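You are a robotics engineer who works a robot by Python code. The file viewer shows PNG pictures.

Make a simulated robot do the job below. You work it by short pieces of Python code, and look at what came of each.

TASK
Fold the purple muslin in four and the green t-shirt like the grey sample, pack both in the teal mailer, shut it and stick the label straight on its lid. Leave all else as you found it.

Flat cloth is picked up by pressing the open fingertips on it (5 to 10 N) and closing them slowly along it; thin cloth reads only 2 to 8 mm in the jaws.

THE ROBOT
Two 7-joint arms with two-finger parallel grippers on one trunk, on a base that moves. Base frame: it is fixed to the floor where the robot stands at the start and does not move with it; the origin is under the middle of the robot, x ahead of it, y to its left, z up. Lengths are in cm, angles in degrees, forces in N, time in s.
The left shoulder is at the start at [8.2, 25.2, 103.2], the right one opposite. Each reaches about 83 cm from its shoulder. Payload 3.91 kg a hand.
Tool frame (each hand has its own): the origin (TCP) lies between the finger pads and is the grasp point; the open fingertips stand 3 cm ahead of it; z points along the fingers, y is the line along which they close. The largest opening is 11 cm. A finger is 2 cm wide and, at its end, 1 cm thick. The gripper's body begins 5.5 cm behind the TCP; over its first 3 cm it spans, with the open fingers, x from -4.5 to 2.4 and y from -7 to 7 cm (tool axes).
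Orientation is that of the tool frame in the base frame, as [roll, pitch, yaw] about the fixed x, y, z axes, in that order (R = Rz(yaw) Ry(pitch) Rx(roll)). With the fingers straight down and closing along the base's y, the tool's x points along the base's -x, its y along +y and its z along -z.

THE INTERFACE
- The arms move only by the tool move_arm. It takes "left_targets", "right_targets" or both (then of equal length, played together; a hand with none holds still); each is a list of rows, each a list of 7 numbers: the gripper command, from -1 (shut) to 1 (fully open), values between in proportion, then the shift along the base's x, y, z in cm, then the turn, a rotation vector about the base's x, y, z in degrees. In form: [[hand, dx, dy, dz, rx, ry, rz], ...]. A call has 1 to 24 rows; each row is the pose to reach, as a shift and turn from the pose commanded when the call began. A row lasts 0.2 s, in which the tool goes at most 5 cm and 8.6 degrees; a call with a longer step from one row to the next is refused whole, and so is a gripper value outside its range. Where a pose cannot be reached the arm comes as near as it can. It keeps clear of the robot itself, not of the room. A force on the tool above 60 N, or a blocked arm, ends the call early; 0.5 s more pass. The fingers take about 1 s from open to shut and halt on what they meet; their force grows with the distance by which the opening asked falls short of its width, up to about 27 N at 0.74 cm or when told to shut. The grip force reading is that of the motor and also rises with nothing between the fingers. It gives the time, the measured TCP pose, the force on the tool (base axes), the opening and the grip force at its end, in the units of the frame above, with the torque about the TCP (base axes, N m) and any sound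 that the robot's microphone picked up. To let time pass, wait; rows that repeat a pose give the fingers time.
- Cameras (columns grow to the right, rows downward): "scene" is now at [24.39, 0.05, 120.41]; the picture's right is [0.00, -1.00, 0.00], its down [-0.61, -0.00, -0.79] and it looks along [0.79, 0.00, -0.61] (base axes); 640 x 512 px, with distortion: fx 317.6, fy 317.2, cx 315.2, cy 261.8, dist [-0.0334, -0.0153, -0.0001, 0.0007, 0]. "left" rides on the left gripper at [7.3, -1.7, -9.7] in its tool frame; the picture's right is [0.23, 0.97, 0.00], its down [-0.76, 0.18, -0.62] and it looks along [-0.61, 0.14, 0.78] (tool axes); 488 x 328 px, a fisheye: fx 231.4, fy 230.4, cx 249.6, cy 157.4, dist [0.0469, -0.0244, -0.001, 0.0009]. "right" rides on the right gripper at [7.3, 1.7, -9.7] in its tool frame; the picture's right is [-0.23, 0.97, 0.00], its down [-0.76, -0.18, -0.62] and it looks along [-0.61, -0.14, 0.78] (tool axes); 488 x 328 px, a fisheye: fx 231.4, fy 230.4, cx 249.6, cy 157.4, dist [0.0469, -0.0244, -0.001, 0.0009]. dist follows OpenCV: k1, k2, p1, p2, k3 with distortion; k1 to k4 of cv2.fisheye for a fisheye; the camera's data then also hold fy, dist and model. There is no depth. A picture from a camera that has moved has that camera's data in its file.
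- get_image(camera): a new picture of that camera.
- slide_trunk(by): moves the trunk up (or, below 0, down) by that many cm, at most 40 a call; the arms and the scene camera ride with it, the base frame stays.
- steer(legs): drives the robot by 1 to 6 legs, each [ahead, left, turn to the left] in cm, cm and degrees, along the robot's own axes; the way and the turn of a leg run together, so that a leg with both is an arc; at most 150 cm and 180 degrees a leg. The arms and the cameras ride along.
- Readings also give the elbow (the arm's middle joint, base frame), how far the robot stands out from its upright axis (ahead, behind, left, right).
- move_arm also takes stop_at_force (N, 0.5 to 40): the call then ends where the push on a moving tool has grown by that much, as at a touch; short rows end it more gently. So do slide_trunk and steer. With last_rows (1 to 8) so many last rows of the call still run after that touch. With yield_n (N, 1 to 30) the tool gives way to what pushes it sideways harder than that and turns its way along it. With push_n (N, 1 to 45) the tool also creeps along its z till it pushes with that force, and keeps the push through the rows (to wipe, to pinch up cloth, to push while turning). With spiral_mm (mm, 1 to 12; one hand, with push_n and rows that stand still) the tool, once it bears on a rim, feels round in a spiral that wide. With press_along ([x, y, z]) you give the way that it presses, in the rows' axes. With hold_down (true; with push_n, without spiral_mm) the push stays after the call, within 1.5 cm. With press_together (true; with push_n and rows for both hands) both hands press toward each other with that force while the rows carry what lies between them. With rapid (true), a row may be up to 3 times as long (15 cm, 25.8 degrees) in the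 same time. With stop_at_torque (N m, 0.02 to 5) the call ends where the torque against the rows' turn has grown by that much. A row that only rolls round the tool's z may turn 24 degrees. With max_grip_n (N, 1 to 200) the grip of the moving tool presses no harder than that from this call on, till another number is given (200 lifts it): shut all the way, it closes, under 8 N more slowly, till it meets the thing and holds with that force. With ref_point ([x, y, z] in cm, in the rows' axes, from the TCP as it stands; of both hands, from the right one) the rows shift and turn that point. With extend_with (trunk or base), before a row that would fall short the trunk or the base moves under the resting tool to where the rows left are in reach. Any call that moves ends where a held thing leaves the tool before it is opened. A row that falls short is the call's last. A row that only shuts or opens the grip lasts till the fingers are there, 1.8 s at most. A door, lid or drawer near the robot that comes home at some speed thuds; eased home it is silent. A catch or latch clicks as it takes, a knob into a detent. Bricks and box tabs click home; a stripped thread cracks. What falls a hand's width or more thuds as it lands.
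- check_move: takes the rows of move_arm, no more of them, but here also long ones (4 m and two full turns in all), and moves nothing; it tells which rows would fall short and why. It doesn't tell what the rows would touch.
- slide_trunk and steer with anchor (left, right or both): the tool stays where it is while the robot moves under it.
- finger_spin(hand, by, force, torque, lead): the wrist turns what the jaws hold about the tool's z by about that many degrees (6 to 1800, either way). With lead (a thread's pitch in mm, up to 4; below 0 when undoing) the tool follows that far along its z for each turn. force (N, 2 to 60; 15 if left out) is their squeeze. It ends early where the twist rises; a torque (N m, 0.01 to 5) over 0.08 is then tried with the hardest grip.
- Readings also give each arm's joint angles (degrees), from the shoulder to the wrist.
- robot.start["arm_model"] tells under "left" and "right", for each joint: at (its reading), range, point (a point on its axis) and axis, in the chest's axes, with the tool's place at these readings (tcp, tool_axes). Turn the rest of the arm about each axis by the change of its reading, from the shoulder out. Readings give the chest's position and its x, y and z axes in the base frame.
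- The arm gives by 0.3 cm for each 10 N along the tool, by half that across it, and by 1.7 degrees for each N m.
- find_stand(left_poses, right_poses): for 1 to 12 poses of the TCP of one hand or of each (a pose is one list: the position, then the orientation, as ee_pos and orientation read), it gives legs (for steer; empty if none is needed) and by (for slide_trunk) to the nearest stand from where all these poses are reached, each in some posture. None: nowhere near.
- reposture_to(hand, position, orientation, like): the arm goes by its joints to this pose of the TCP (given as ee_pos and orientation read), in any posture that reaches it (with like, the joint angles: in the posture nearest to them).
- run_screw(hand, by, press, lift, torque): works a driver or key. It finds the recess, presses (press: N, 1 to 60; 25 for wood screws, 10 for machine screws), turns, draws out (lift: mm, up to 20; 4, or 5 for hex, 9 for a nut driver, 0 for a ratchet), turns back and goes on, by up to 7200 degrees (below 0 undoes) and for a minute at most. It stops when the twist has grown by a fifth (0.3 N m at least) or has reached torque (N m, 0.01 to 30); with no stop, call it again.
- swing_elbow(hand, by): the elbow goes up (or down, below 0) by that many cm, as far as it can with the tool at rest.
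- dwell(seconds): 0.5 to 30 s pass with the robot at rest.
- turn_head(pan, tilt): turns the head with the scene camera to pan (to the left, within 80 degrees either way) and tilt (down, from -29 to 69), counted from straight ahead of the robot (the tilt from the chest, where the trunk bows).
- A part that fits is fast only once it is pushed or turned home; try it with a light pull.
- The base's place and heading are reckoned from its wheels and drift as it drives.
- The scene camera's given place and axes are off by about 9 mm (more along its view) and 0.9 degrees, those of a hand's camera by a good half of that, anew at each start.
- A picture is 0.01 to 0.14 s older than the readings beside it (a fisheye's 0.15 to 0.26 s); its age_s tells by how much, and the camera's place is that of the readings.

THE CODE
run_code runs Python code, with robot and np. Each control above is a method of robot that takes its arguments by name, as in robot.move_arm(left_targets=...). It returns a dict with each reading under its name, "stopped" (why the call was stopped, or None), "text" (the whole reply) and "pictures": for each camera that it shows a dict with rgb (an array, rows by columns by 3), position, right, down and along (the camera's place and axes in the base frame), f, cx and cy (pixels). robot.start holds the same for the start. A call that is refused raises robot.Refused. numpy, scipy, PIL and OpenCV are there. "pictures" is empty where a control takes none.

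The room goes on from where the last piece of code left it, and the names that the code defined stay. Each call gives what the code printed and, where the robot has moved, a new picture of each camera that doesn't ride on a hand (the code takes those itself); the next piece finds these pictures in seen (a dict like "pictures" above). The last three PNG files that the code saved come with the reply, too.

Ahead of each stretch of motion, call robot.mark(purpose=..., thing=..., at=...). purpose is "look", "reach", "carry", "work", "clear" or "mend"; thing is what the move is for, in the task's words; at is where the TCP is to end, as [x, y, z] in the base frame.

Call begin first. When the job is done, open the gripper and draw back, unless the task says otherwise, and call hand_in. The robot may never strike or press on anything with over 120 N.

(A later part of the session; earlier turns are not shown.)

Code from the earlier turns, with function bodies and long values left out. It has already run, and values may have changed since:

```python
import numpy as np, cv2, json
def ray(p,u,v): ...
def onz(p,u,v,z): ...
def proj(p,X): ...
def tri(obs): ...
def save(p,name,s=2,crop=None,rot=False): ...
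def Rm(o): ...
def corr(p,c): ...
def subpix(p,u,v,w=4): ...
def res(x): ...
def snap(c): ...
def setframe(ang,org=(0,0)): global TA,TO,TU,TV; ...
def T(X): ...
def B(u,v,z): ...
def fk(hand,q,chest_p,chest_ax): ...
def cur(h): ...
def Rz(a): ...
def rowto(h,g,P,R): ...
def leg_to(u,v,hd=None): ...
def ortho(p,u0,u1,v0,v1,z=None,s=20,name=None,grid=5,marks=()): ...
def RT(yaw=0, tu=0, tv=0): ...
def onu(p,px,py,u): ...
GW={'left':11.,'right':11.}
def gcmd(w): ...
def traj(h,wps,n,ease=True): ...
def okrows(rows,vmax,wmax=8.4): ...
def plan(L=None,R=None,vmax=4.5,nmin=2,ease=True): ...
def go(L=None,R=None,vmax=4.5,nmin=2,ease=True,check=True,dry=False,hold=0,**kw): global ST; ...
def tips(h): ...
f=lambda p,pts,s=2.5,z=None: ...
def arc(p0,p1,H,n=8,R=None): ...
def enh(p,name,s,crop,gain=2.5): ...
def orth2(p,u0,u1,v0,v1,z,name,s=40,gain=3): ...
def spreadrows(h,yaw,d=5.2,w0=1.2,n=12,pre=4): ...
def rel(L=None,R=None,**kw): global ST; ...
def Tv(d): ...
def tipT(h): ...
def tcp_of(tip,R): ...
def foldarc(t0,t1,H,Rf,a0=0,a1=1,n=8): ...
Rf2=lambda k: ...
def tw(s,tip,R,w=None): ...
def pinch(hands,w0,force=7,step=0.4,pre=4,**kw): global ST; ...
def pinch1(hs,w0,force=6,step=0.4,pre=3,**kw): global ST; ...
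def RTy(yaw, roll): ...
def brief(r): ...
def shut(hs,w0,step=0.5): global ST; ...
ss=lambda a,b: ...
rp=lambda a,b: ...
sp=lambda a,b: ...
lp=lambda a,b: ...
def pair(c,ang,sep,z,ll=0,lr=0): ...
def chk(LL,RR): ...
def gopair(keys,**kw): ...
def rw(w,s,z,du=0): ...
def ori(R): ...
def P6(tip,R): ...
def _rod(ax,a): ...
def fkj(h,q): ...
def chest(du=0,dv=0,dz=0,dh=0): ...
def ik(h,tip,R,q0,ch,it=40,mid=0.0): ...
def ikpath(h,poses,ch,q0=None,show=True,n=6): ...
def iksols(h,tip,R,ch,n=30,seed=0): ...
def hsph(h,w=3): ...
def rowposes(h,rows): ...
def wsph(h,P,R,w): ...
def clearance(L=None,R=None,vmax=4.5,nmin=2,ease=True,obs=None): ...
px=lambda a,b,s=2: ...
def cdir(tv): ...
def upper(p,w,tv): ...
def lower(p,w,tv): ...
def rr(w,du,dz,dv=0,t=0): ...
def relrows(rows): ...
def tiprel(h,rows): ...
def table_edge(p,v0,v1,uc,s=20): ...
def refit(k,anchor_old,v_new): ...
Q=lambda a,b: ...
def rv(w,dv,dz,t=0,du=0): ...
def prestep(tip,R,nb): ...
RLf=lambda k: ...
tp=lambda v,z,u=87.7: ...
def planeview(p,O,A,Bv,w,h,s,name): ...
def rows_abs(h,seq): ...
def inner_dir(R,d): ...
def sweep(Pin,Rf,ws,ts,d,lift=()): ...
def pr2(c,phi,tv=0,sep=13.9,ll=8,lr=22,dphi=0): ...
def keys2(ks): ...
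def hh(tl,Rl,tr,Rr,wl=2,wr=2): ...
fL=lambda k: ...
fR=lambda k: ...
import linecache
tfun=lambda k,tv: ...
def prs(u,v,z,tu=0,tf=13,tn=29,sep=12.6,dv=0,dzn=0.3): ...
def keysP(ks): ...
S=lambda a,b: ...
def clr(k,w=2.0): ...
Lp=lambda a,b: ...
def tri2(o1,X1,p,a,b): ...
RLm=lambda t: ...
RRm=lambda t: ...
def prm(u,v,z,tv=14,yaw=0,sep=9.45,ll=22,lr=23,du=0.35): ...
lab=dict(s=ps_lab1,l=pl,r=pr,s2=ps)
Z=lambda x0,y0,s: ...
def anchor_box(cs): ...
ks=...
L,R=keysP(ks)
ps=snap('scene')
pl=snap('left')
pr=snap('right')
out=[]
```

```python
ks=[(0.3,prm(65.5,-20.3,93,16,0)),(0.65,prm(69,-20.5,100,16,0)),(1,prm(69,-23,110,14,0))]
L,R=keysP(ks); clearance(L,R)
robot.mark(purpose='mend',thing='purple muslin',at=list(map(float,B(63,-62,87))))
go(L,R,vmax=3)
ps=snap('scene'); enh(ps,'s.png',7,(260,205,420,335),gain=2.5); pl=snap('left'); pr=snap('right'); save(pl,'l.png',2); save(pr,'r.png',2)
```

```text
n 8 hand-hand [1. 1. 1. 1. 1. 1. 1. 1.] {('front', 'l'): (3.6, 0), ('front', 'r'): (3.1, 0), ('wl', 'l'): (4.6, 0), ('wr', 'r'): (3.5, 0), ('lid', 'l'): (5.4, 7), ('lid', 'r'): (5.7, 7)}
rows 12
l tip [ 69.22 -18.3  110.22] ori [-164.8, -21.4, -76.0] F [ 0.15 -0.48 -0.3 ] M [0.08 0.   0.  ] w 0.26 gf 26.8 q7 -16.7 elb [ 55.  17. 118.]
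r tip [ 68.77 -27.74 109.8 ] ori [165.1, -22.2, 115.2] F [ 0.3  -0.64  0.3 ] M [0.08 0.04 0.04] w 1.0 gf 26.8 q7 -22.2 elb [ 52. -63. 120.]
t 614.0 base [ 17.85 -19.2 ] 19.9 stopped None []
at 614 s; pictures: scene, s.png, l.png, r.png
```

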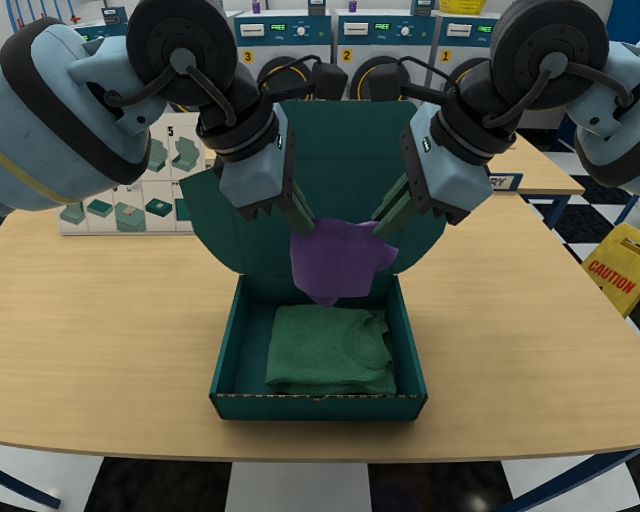

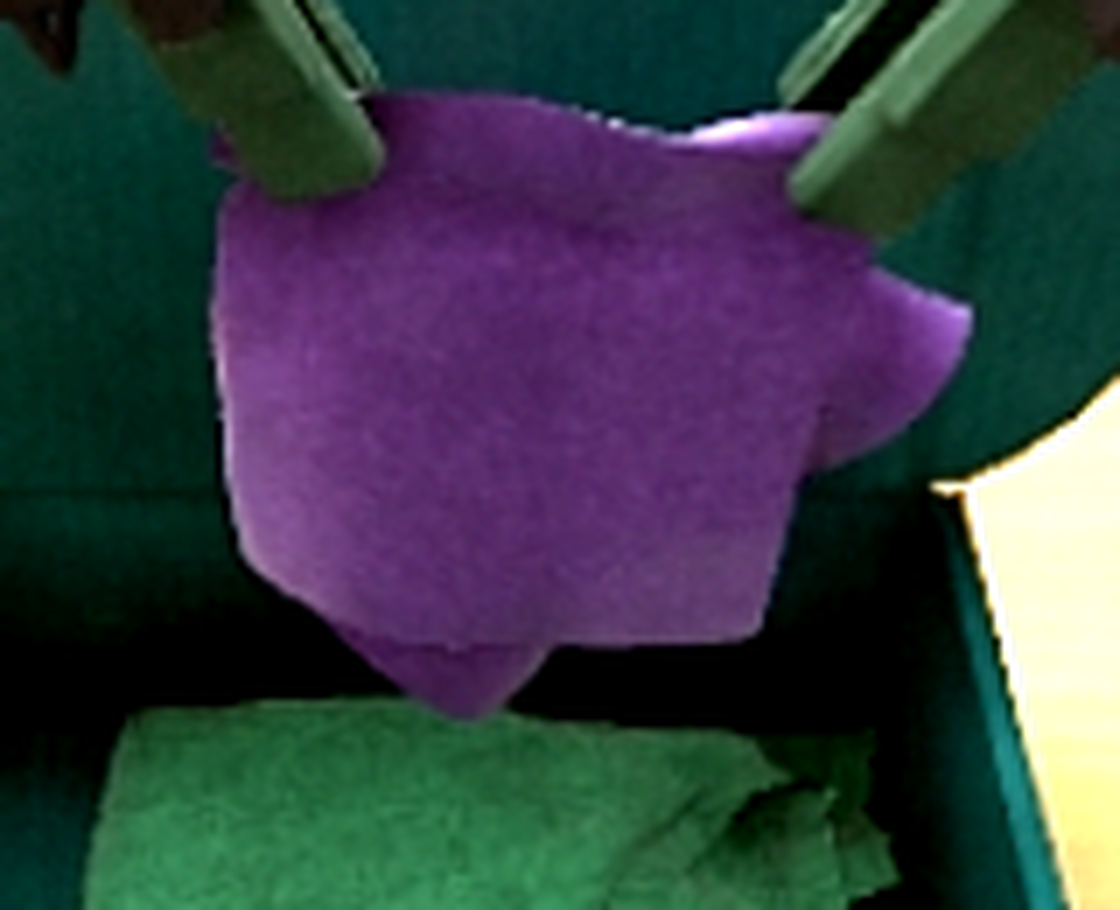

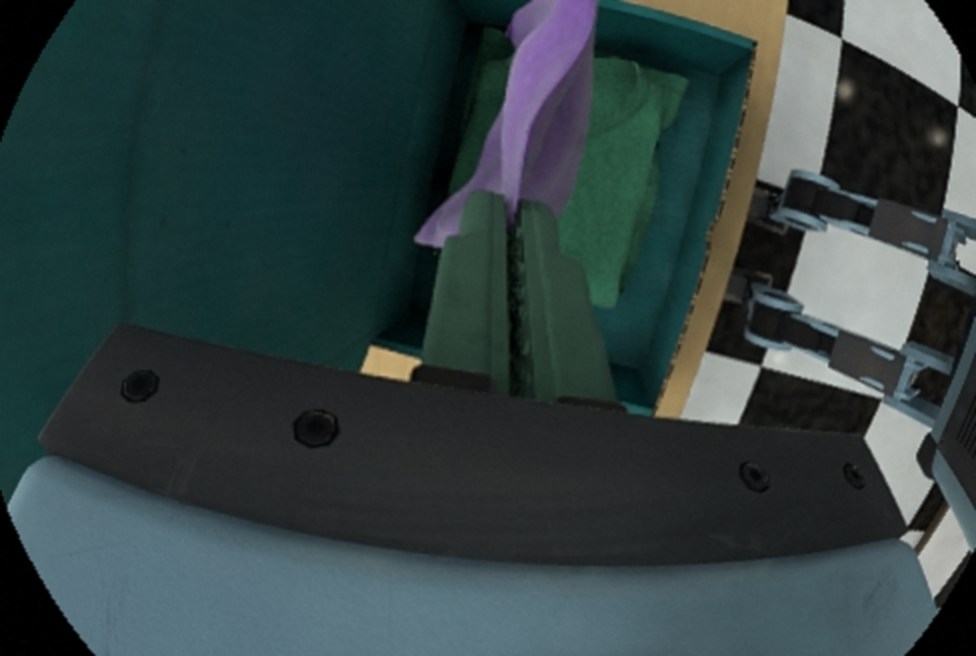

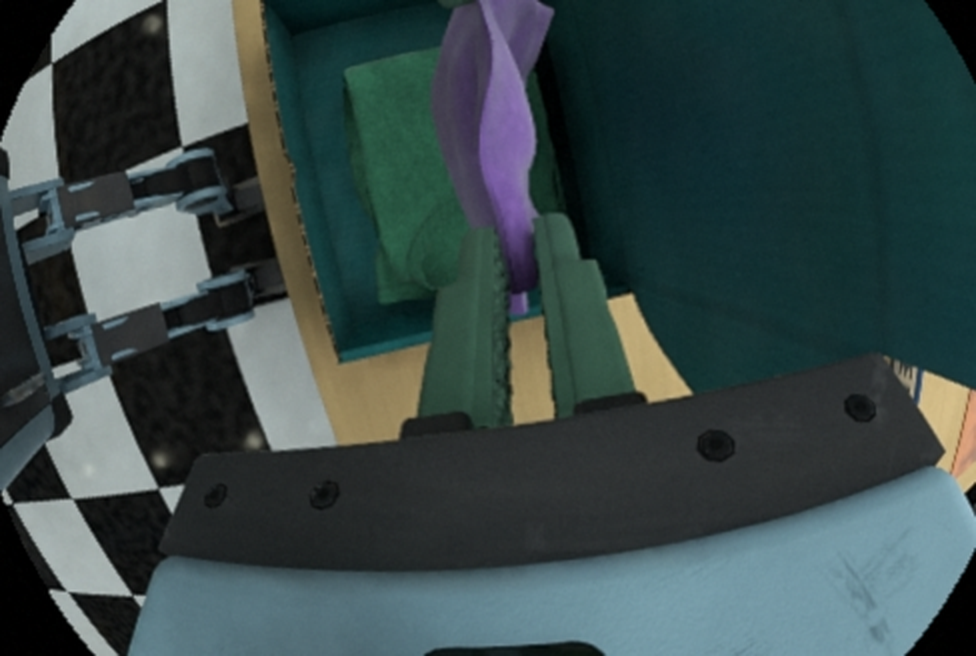

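```python
ST=robot.steer(legs=[leg_to(18.5,-54,TA)]); brief(ST)
ps=snap('scene')
print(np.round(f(ps,[],2),1)); save(ps,'s.png',2)
ks=[(0.2,prm(78,-61.5,104,20,0)),(0.32,prm(79.5,-62,100.5,22,0)),(0.5,prm(74.5,-62,96.5,24,0)),(0.72,prm(68.5,-62,91,24,0)),(0.9,prm(64,-62,86,22,0)),(1,prm(61.5,-62,84.0,18,0))]
L,R=keysP(ks); clearance(L,R); go(L,R,dry=True)
```

```text
l tip [ 69.82 -53.65 110.22] ori [-164.8, -21.4, -76.2] F [ 0.02 -0.54 -0.3 ] M [ 0.09 -0.01  0.  ] w 0.26 gf 27.1 q7 -16.7 elb [ 56. -19. 118.]
r tip [ 69.39 -63.08 109.8 ] ori [165.0, -22.1, 115.0] F [ 0.27 -0.73  0.5 ] M [0.08 0.06 0.05] w 1.0 gf 26.8 q7 -22.2 elb [ 52. -98. 120.]
t 618.2 base [ 18.51 -54.61] 19.5 stopped None []
[]
n 13 hand-hand [1. 1. 1. 1. 1. 1. 1. 1. 1. 1. 1. 1. 1.] {}
CHECK n= 13 every row is in reach
at 619 s; pictures: scene, s.png
```

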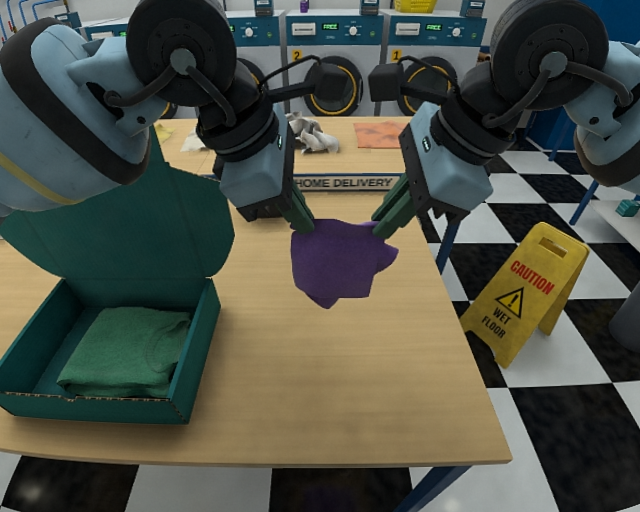

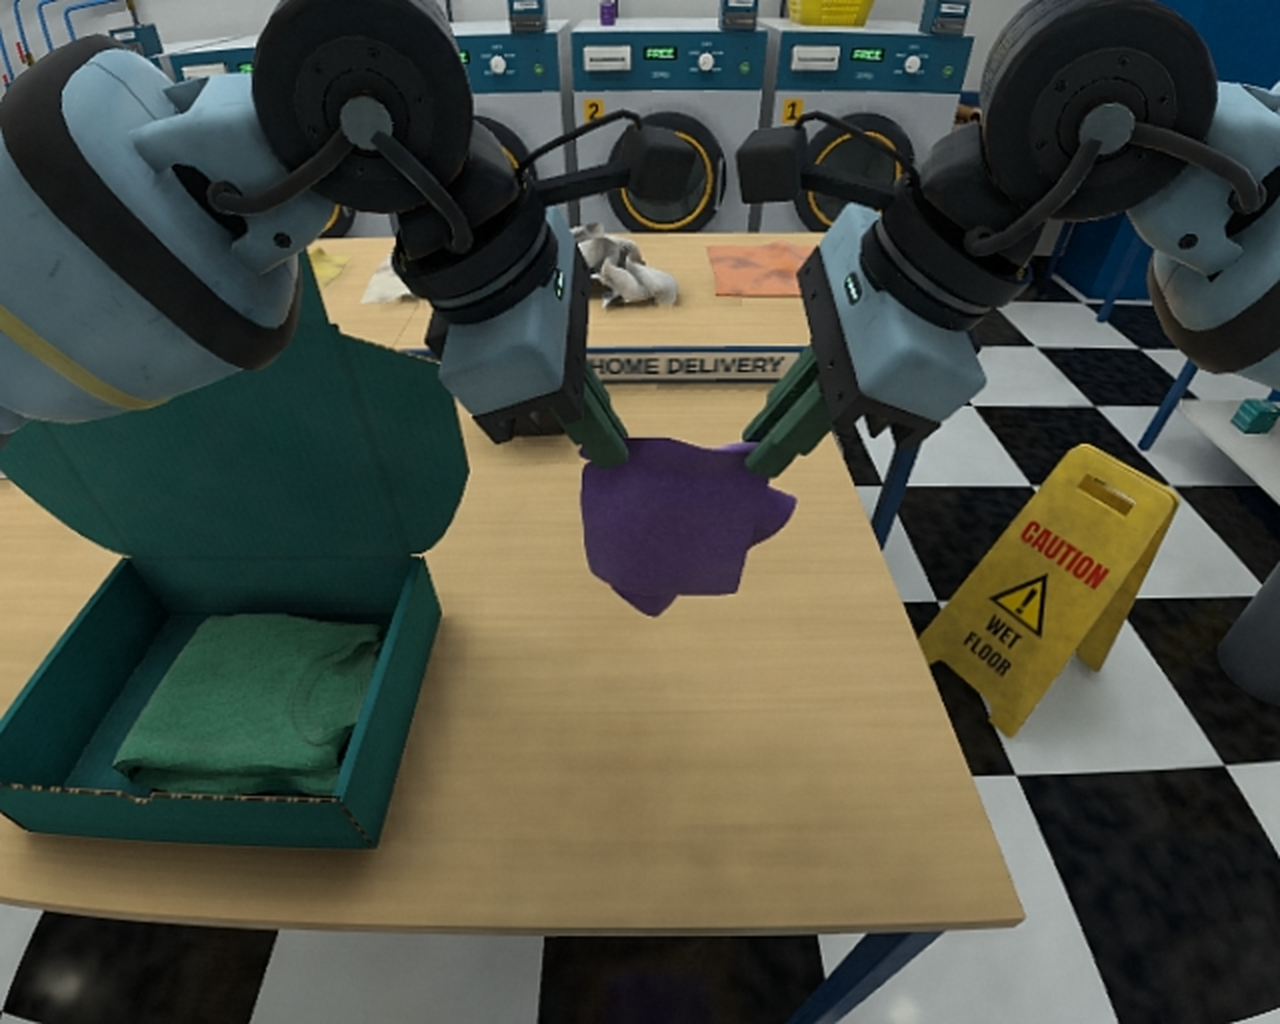

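```python
ks=[(0.18,prm(78,-61.5,107,20,0)),(0.3,prm(81.5,-62,103.3,24,0)),(0.42,prm(78,-62,100,25,0)),(0.58,prm(72.5,-62,95.5,25,0)),(0.75,prm(67,-62,90.5,25,0)),(0.9,prm(62.3,-62,85.8,22,0)),(1,prm(60,-62,83.8,17,0))]
L,R=keysP(ks); clearance(L,R)
go(L,R,vmax=2.8)
pl=snap('left'); pr=snap('right'); orth2(pl,57,81,-73,-51,82.8,'l.png',s=36,gain=2.5); orth2(pr,57,81,-75,-53,82.6,'r.png',s=36,gain=2.5)
```

```text
n 15 hand-hand [1. 1. 1. 1. 1. 1. 1. 1. 1. 1. 1. 1. 1. 1. 1.] {('lid', 'l'): (5.8, 4)}
rows 25
l tip [ 60.19 -57.38  83.99] ori [-161.9, -21.1, -77.1] F [ 0.2  -0.92  1.4 ] M [0.11 0.01 0.  ] w 0.26 gf 26.9 q7 2.5 elb [ 53. -18. 103.]
r tip [ 59.83 -66.8   83.59] ori [161.6, -22.1, 116.7] F [ 0.43 -0.58  0.6 ] M [0.07 0.07 0.07] w 1.0 gf 26.9 q7 -10.7 elb [  45. -105.  107.]
t 625.0 base [ 18.51 -54.64] 19.5 stopped None []
at 625 s; pictures: scene, l.png, r.png
```

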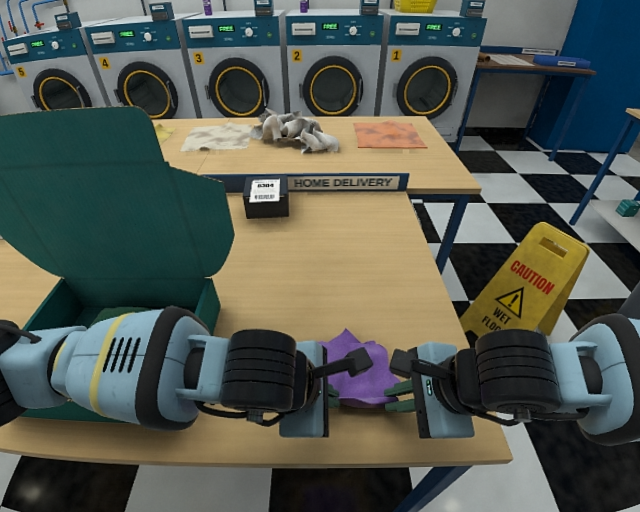

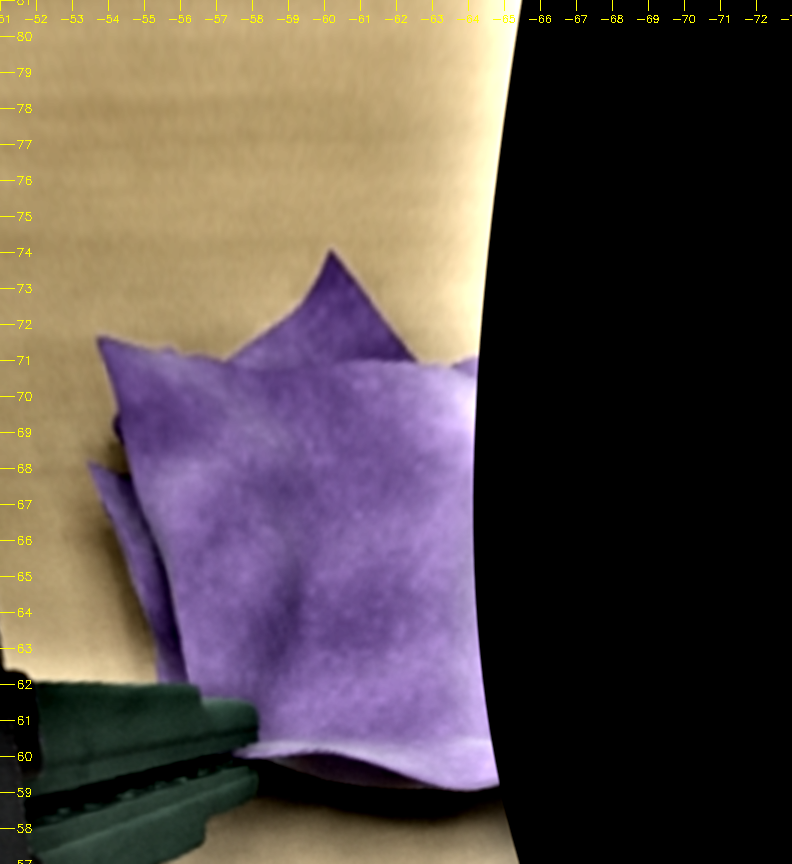

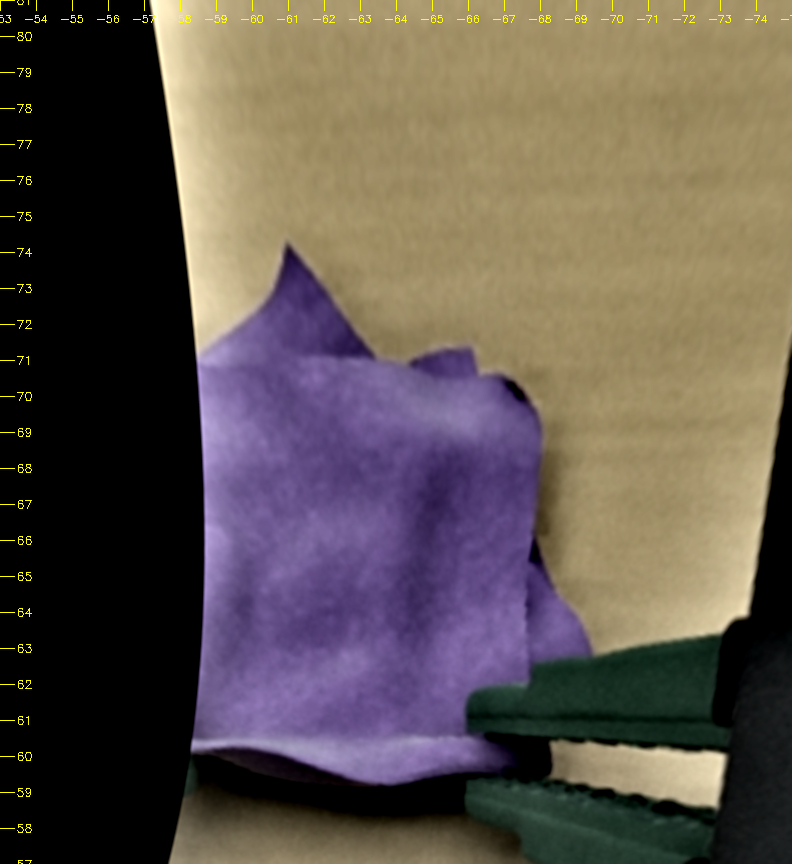

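```python
Lr=[(1.9,0,0,0),(1.9,-1.2,0,-0.1),(1.9,-2.5,0,-0.1),(1.9,-3.5,0.2,0.8),(1.9,-3.8,0.8,3.5)]
Rr=[(2.2,0,0,0),(2.2,-1.2,0,-0.1),(2.2,-2.5,0,-0.1),(2.2,-3.5,-0.2,0.8),(2.2,-3.8,-0.8,3.5)]
rel(L=Lr,R=Rr)
L=[tw(1,(57,-47,91),RT(45,-12,22),4.0)]; R=[tw(1,(66,-70,91),RT(-55,14,6),3.0)]
clearance(L,R); go(L,R)
ps=snap('scene'); orth2(ps,54,80,-75,-48,82.7,'o.png',s=32,gain=2.5)
pl=snap('left'); pr=snap('right'); orth2(pl,54,80,-75,-48,82.8,'l.png',s=32,gain=2.5); orth2(pr,54,80,-75,-48,82.6,'r.png',s=32,gain=2.5)
```

```text
l tip [ 56.33 -56.55  87.48] ori [-162.0, -21.1, -77.1] F [ 0.12 -0.57 -0.1 ] M [0.09 0.02 0.01] w 1.85 gf 0.1 q7 8.4 elb [ 54. -18. 104.]
r tip [ 56.01 -67.64  87.11] ori [161.5, -22.1, 116.7] F [ 0.8  -1.03  0.1 ] M [0.14 0.09 0.08] w 2.22 gf 0.0 q7 -6.7 elb [  44. -106.  108.]
t 626.9 base [ 18.51 -54.64] 19.5 stopped None []
n 9 hand-hand [ 3.  3.  4.  6.  9. 11. 12. 13. 14.] {}
rows 9
l tip [ 57.07 -46.95  91.02] ori [-155.8, 7.5, -116.3] F [ 0.08 -0.67 -0.1 ] M [0.11 0.   0.03] w 4.03 gf 0.0 q7 -33.1 elb [ 53. -12. 112.]
r tip [ 66.01 -69.93  90.96] ori [167.0, -7.9, 146.1] F [-0.05 -0.73  0.  ] M [ 0.1  -0.01  0.01] w 3.11 gf 0.1 q7 -58.5 elb [  49. -102.  113.]
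t 629.1 base [ 18.51 -54.64] 19.5 stopped None []
at 629 s; pictures: scene, o.png, l.png, r.png
```

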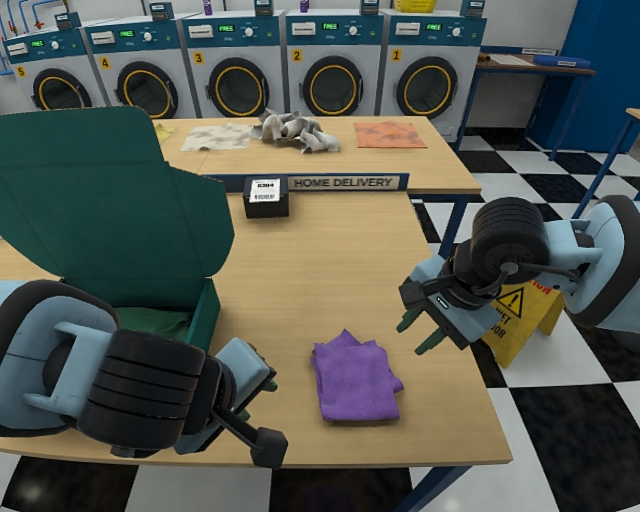

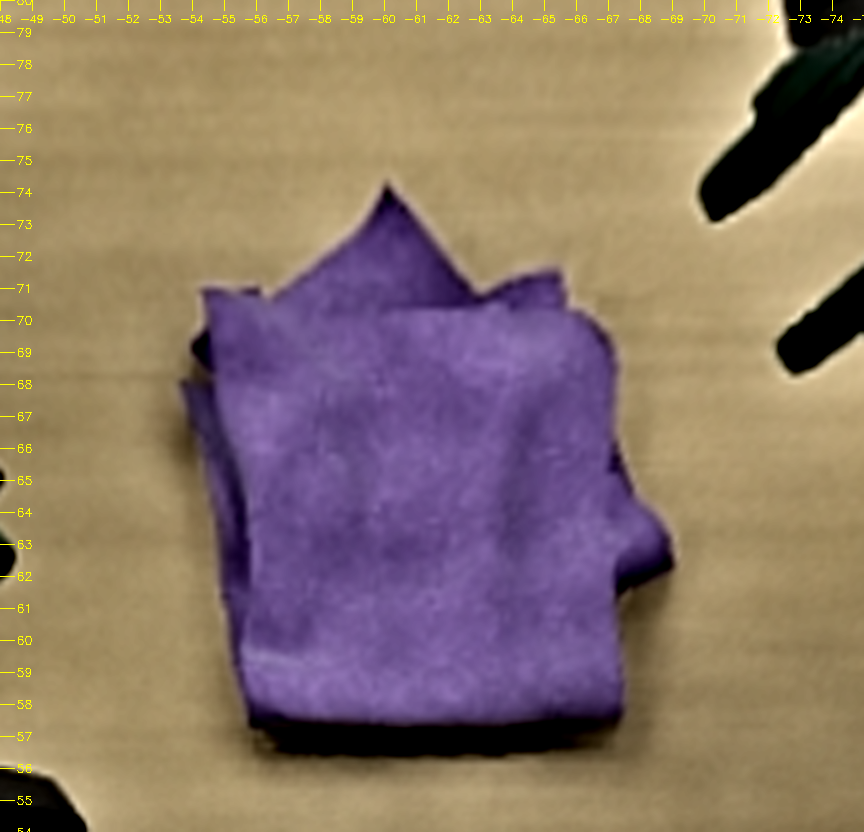

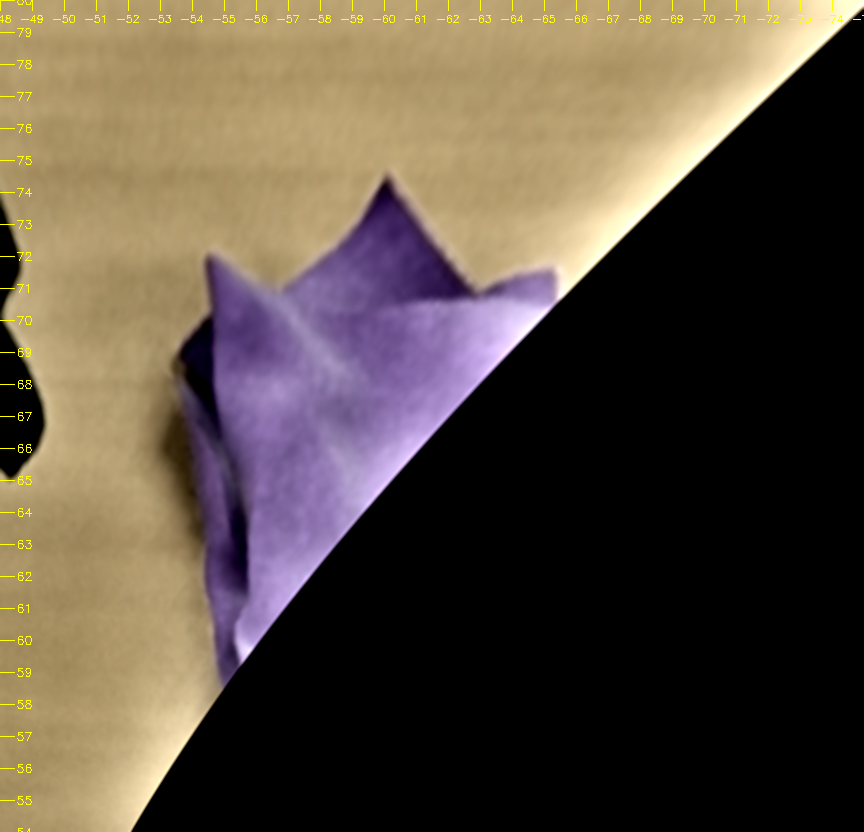

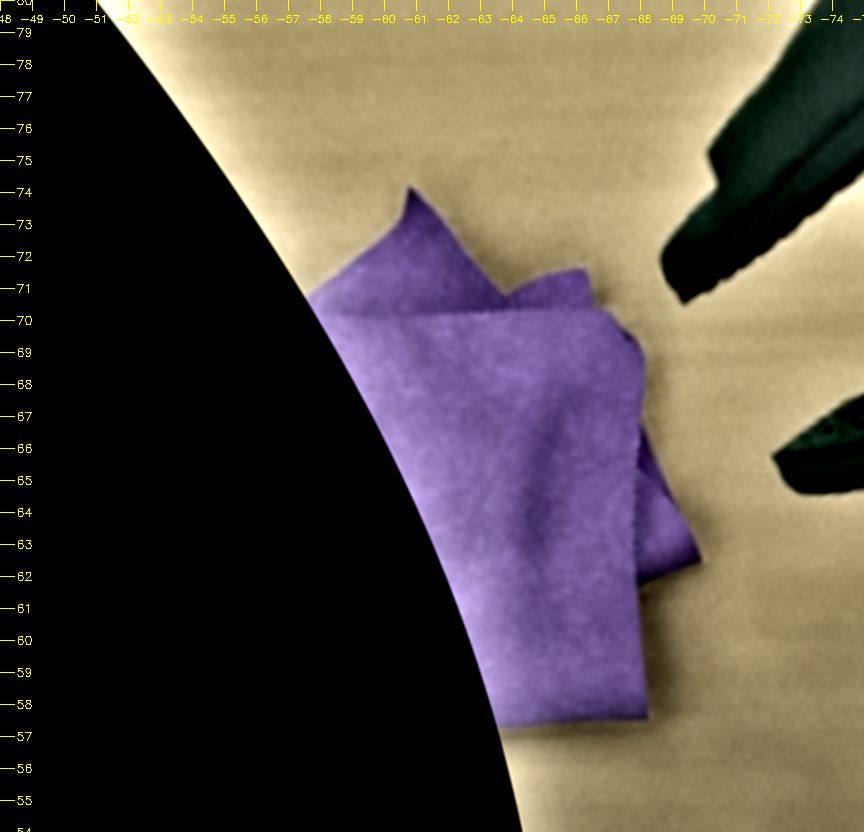

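```python
RLk=lambda t:RT(0,-t,0)
L=[tw(0.6,(63,-54.5,88),RT(8,-4,3),4.4),tw(1,(64,-55.9,85.5),RLk(3),4.4)]
R=[tw(1,(62,-76,95),RT(-60,14,8),3.0)]
clearance(L,R)
robot.mark(purpose='mend',thing='purple muslin',at=list(map(float,B(64,-56,85.5))))
go(L,None)
pl=snap('left'); orth2(pl,56,76,-66,-48,82.9,'l.png',s=40,gain=2.0); print(hh(np.array([64,-56,82.5]),RLk(3),tipT('right'),cur('right')[1],4.4,3))
```

```text
n 12 hand-hand [13. 12. 11. 10.  9.  9.  9.  9.  9. 10. 10. 10.] {}
rows 12
l tip [ 63.94 -55.93  85.5 ] ori [-177.2, 0.2, -160.3] F [ 0.16 -0.16  0.1 ] M [0.04 0.03 0.  ] w 4.33 gf 0.1 q7 -96.4 elb [ 57. -25. 112.]
r tip [ 65.98 -69.94  90.93] ori [167.0, -7.8, 146.0] F [-0.48 -0.47  0.1 ] M [ 0.08 -0.07 -0.01] w 3.11 gf 0.1 q7 -58.3 elb [  49. -102.  113.]
t 631.8 base [ 18.51 -54.64] 19.5 stopped None []
3.5
at 632 s; pictures: scene, l.png
```

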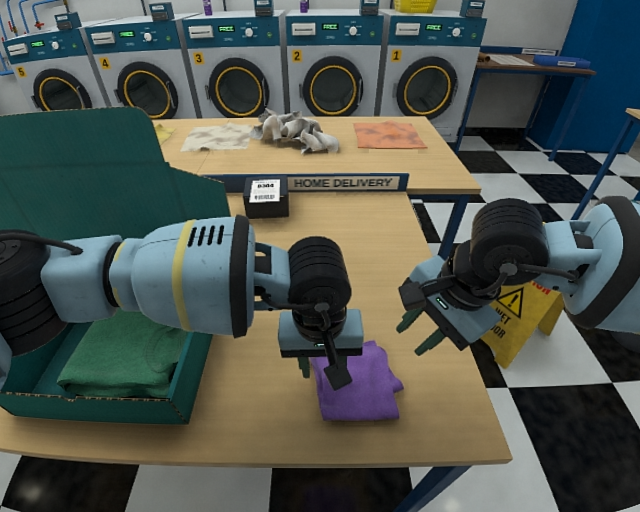

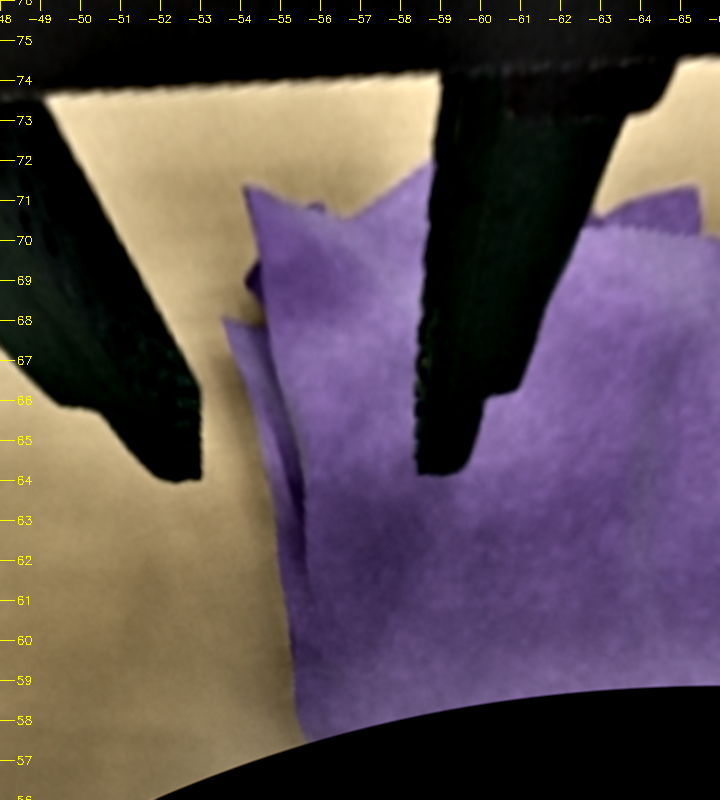

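```python
RLk=lambda t:Rz(4)@RT(0,-t,0)
go([tw(1,(64,-56.1,82.65),RLk(2.8),4.4)],None,vmax=1.4)
rel(L=[(4.4,0,0,0)]*5,push_n=4,press_along=[0,0,-1])
print([T(x).round(2) for x in tips('left')])
pl=snap('left'); save(pl,'l.png',2)
```

```text
rows 3
l tip [ 64.09 -56.08  82.67] ori [-177.2, -0.3, -156.4] F [ 0.09 -0.35  0.  ] M [0.04 0.03 0.  ] w 4.33 gf 0.0 q7 -93.6 elb [ 57. -25. 110.]
r tip [ 65.99 -69.96  90.93] ori [167.0, -7.8, 145.9] F [-0.48 -0.47  0.  ] M [ 0.06 -0.06 -0.01] w 3.11 gf 0.1 q7 -58.3 elb [  49. -102.  113.]
t 632.8 base [ 18.51 -54.64] 19.5 stopped None []
l tip [ 64.07 -56.14  82.35] ori [-177.0, -0.2, -156.5] F [0.05 0.73 5.  ] M [-0.05  0.01  0.01] w 4.33 gf 0.0 q7 -93.6 elb [ 57. -25. 110.]
r tip [ 65.96 -69.93  90.93] ori [167.0, -7.8, 146.0] F [-0.48 -0.47  0.  ] M [ 0.08 -0.08 -0.01] w 3.11 gf 0.0 q7 -58.4 elb [  49. -102.  113.]
t 634.0 base [ 18.51 -54.64] 19.5 stopped None []
[array([ 63.22, -58.36,  82.47]), array([ 65.21, -58.22,  82.46]), array([ 62.92, -54.05,  82.24]), array([ 64.92, -53.91,  82.24])]
at 634 s; pictures: scene, l.png
```

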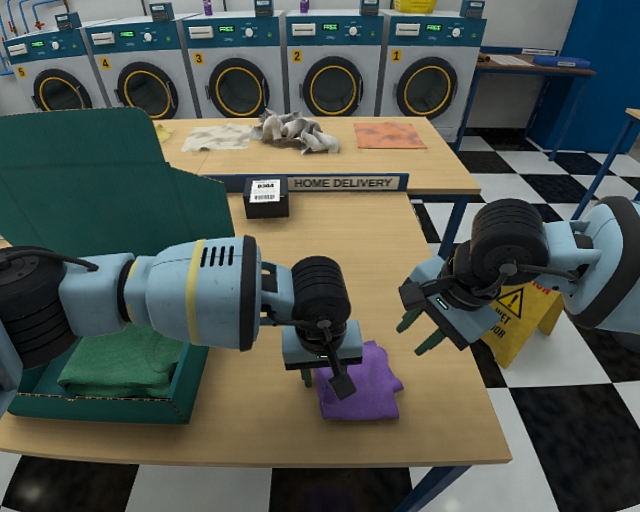

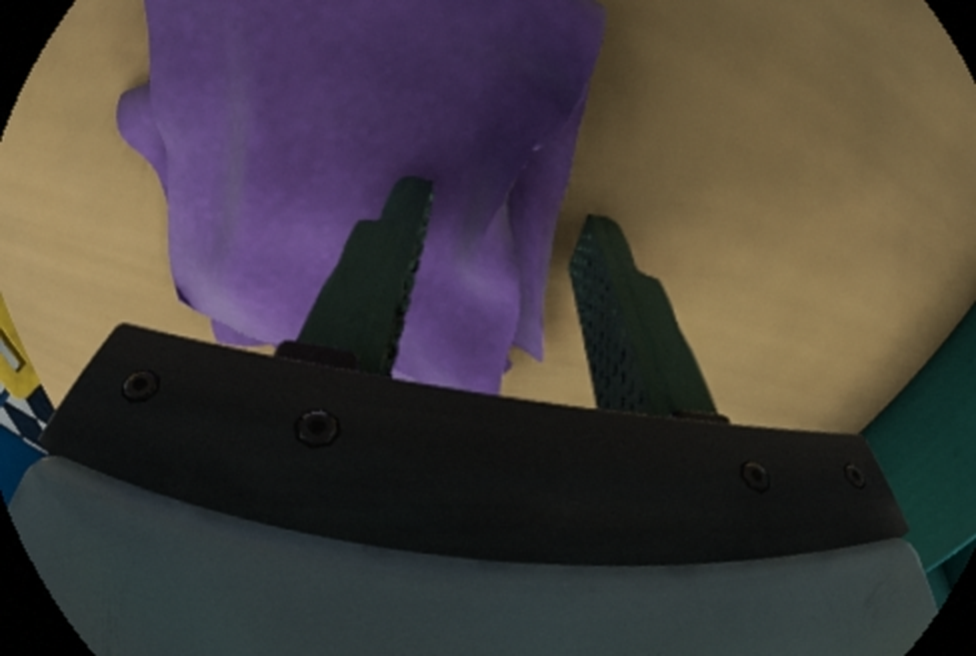

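```python
ws=[3.9,3.4,2.9,2.4,1.9,1.4,0.9,0]
ts=[np.degrees(np.arcsin(0.3/(max(w,1.1)+1))) for w in ws]
sl=sweep((64.22,-58.3,82.47),RLk,ws,ts,(0,-1,0))
tp_,R_,w=sl[-1]; sl+=[(tp_,R_,0),(tp_+[0,-0.1,0.8],R_,0),(tp_+[0,-0.3,2.2],R_,0),(tp_+[0,-0.8,4.2],R_,0)]
a=dict(left_targets=rows_abs('left',sl))
t=robot.check_move(**a)['text']; print(t)
if 'every' in t:
    ST=robot.move_arm(**a); GW['left']=0; brief(ST)
pl=snap('left'); pr=snap('right'); save(pl,'l.png',2); save(pr,'r.png',2)
```

```text
every row is in reach
l tip [ 64.09 -58.51  86.4 ] ori [-172.1, 0.2, -156.8] F [ 0.19 -0.07 -0.3 ] M [0.02 0.03 0.  ] w 0.33 gf 8.3 q7 -92.9 elb [ 57. -25. 111.]
r tip [ 65.99 -69.96  90.94] ori [167.0, -7.8, 146.0] F [-0.45 -0.37  0.  ] M [ 0.05 -0.06  0.  ] w 3.11 gf 0.0 q7 -58.3 elb [  49. -102.  113.]
t 637.3 base [ 18.51 -54.64] 19.5 stopped None []
at 637 s; pictures: scene, l.png, r.png
```

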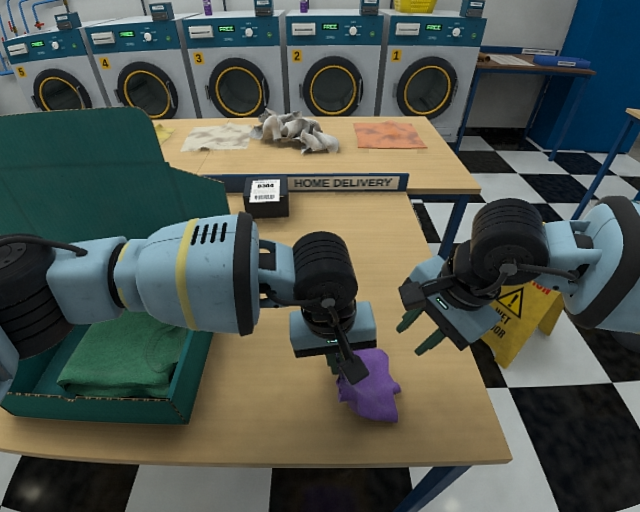

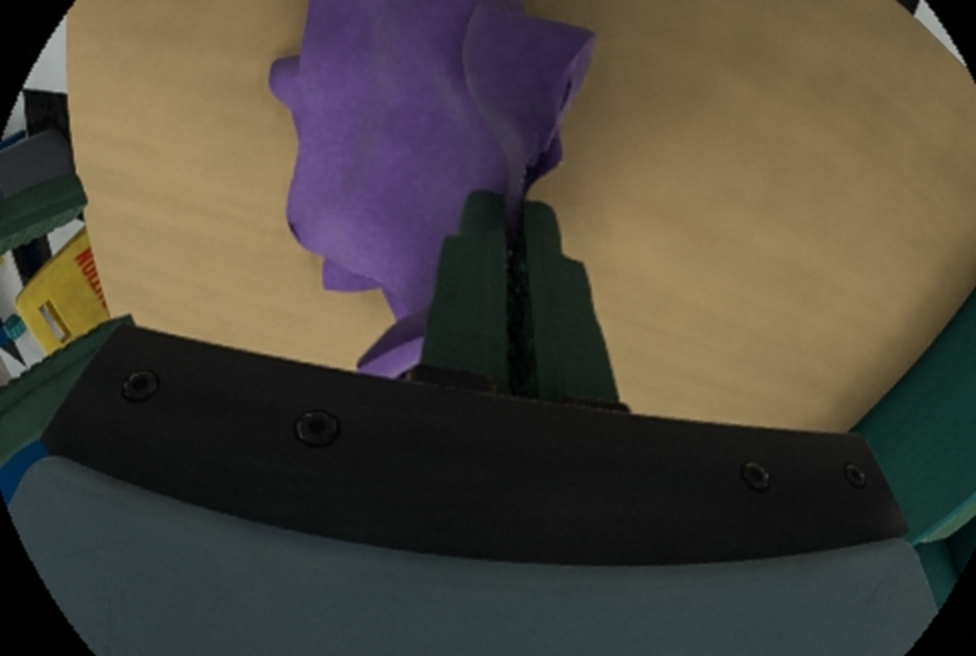

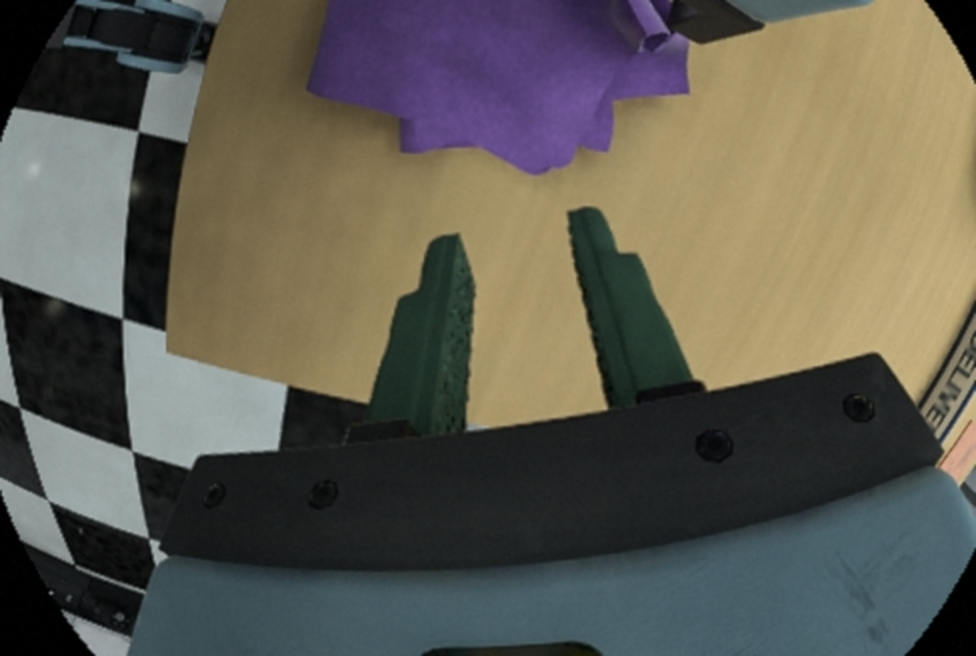

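```python
L=[tw(0.45,(64.5,-58,93.5),RLk(3)),tw(1,(67,-44,102),RT(0,0,0))]
clearance(L,None)
robot.mark(purpose='carry',thing='purple muslin',at=list(map(float,B(68.5,-15,90))))
go(L,None,vmax=3)
ps=snap('scene'); enh(ps,'s.png',9,(190,215,310,345),gain=2.5); pl=snap('left'); pr=snap('right'); save(pl,'l.png',2); save(pr,'r.png',2)
```

```text
n 9 hand-hand [ 3.  2.  0. -0.  1.  4.  9. 12. 14.] {}
rows 14
l tip [ 67.08 -44.01 102.  ] ori [-179.7, -0.2, -159.9] F [ 0.19 -0.07 -0.3 ] M [0.03 0.04 0.  ] w 0.33 gf 8.7 q7 -107.9 elb [ 55. -16. 120.]
r tip [ 65.99 -69.94  90.94] ori [167.0, -7.8, 145.9] F [-0.07 -0.5  -0.1 ] M [ 0.08 -0.01  0.01] w 3.11 gf 0.0 q7 -58.3 elb [  49. -102.  113.]
t 640.6 base [ 18.51 -54.64] 19.5 stopped None []
at 641 s; pictures: scene, s.png, l.png, r.png
```

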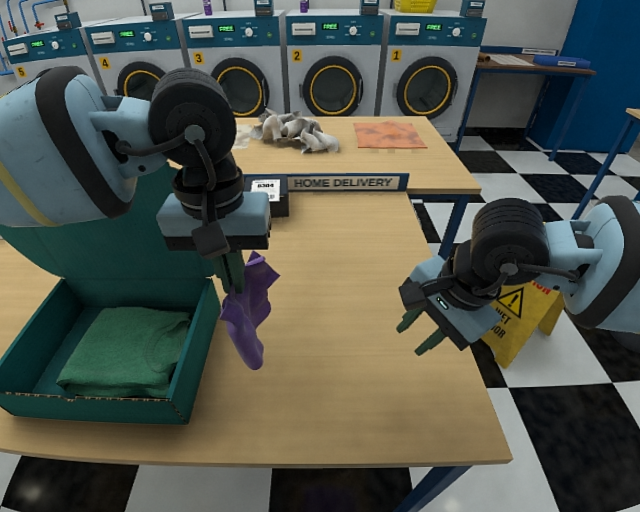

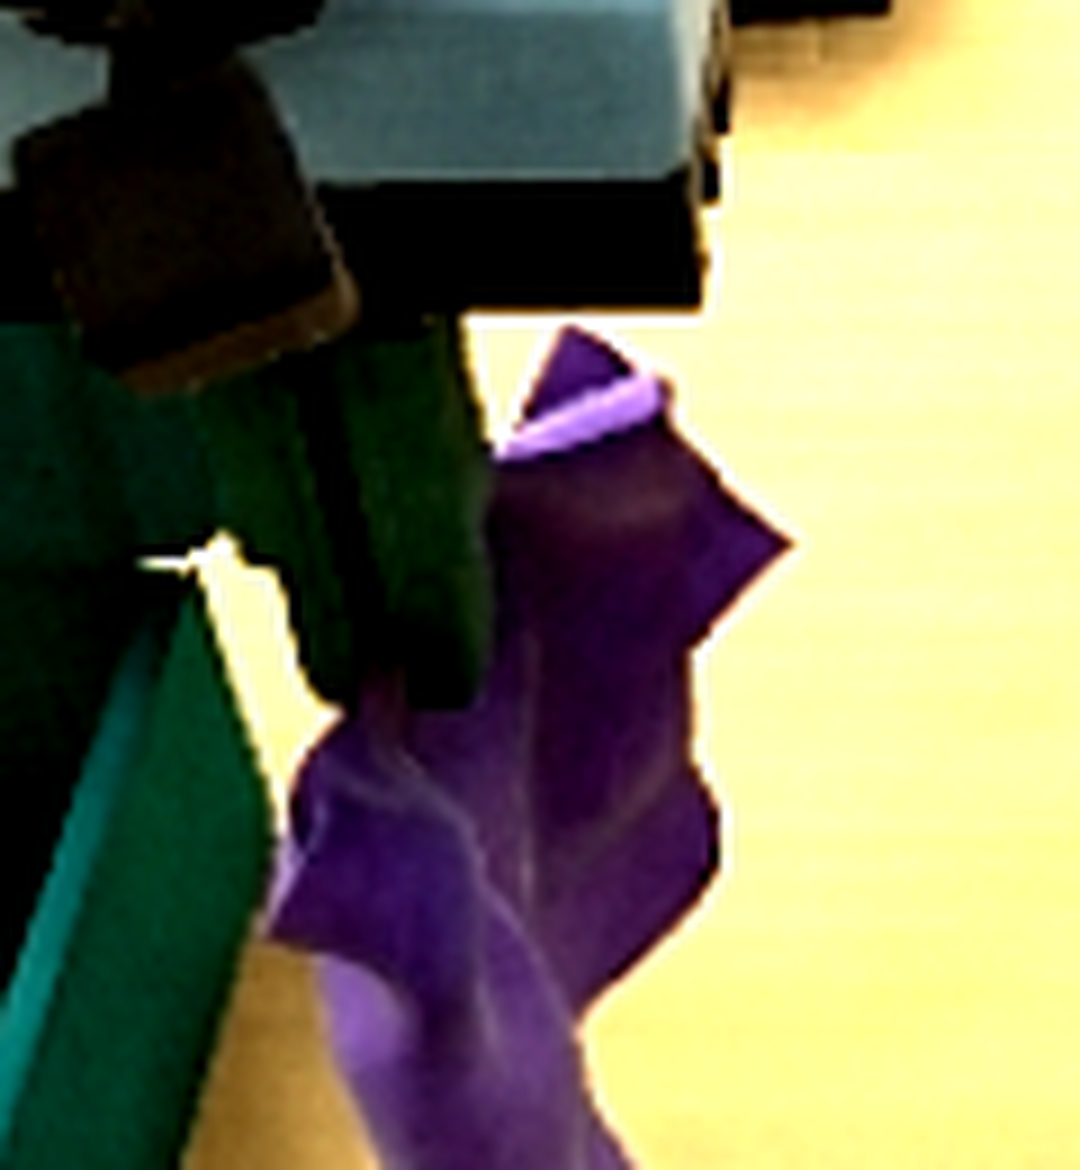

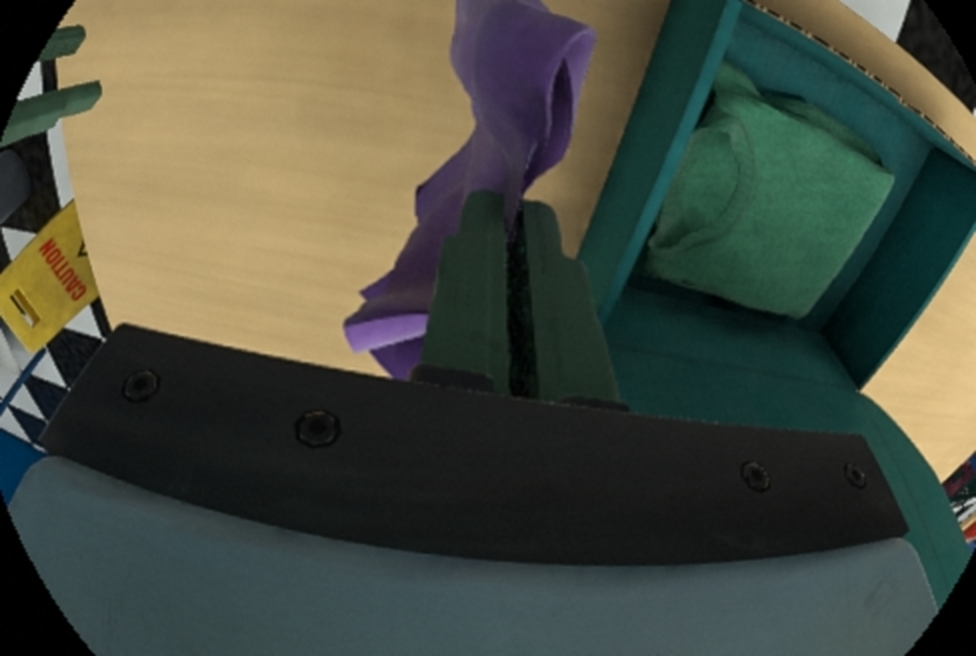

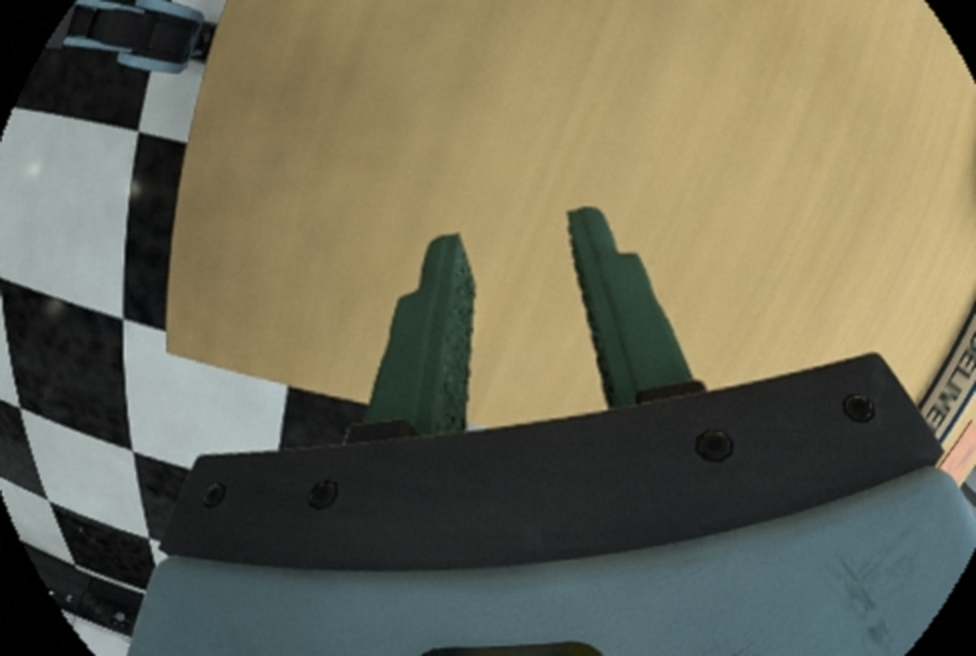

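```python
L=[tw(0.3,(65,-63,100),RT(2,0,0)),tw(0.45,(64.5,-71,96.5),RT(3,-6,0)),tw(0.62,(64.5,-67.5,92),RT(4,-12,0)),tw(0.8,(64.5,-62,87),RT(4,-16,0)),tw(1,(64.5,-57,83.4),RT(4,-18,0))]
R=[tw(0.3,(63,-84,95),RT(-70,18,6),3.6),tw(1,(62,-84,92),RT(-70,14,4),3.6)]
clearance(L,R); go(L,R,dry=True)
```

```text
n 20 hand-hand [14. 14. 13. 13. 13. 12.  9.  6.  2.  3.  6.  8. 11. 14. 15. 17. 18. 19. 19. 20.] {}
CHECK n= 20 every row is in reach
at 641 s; pictures: scene
```

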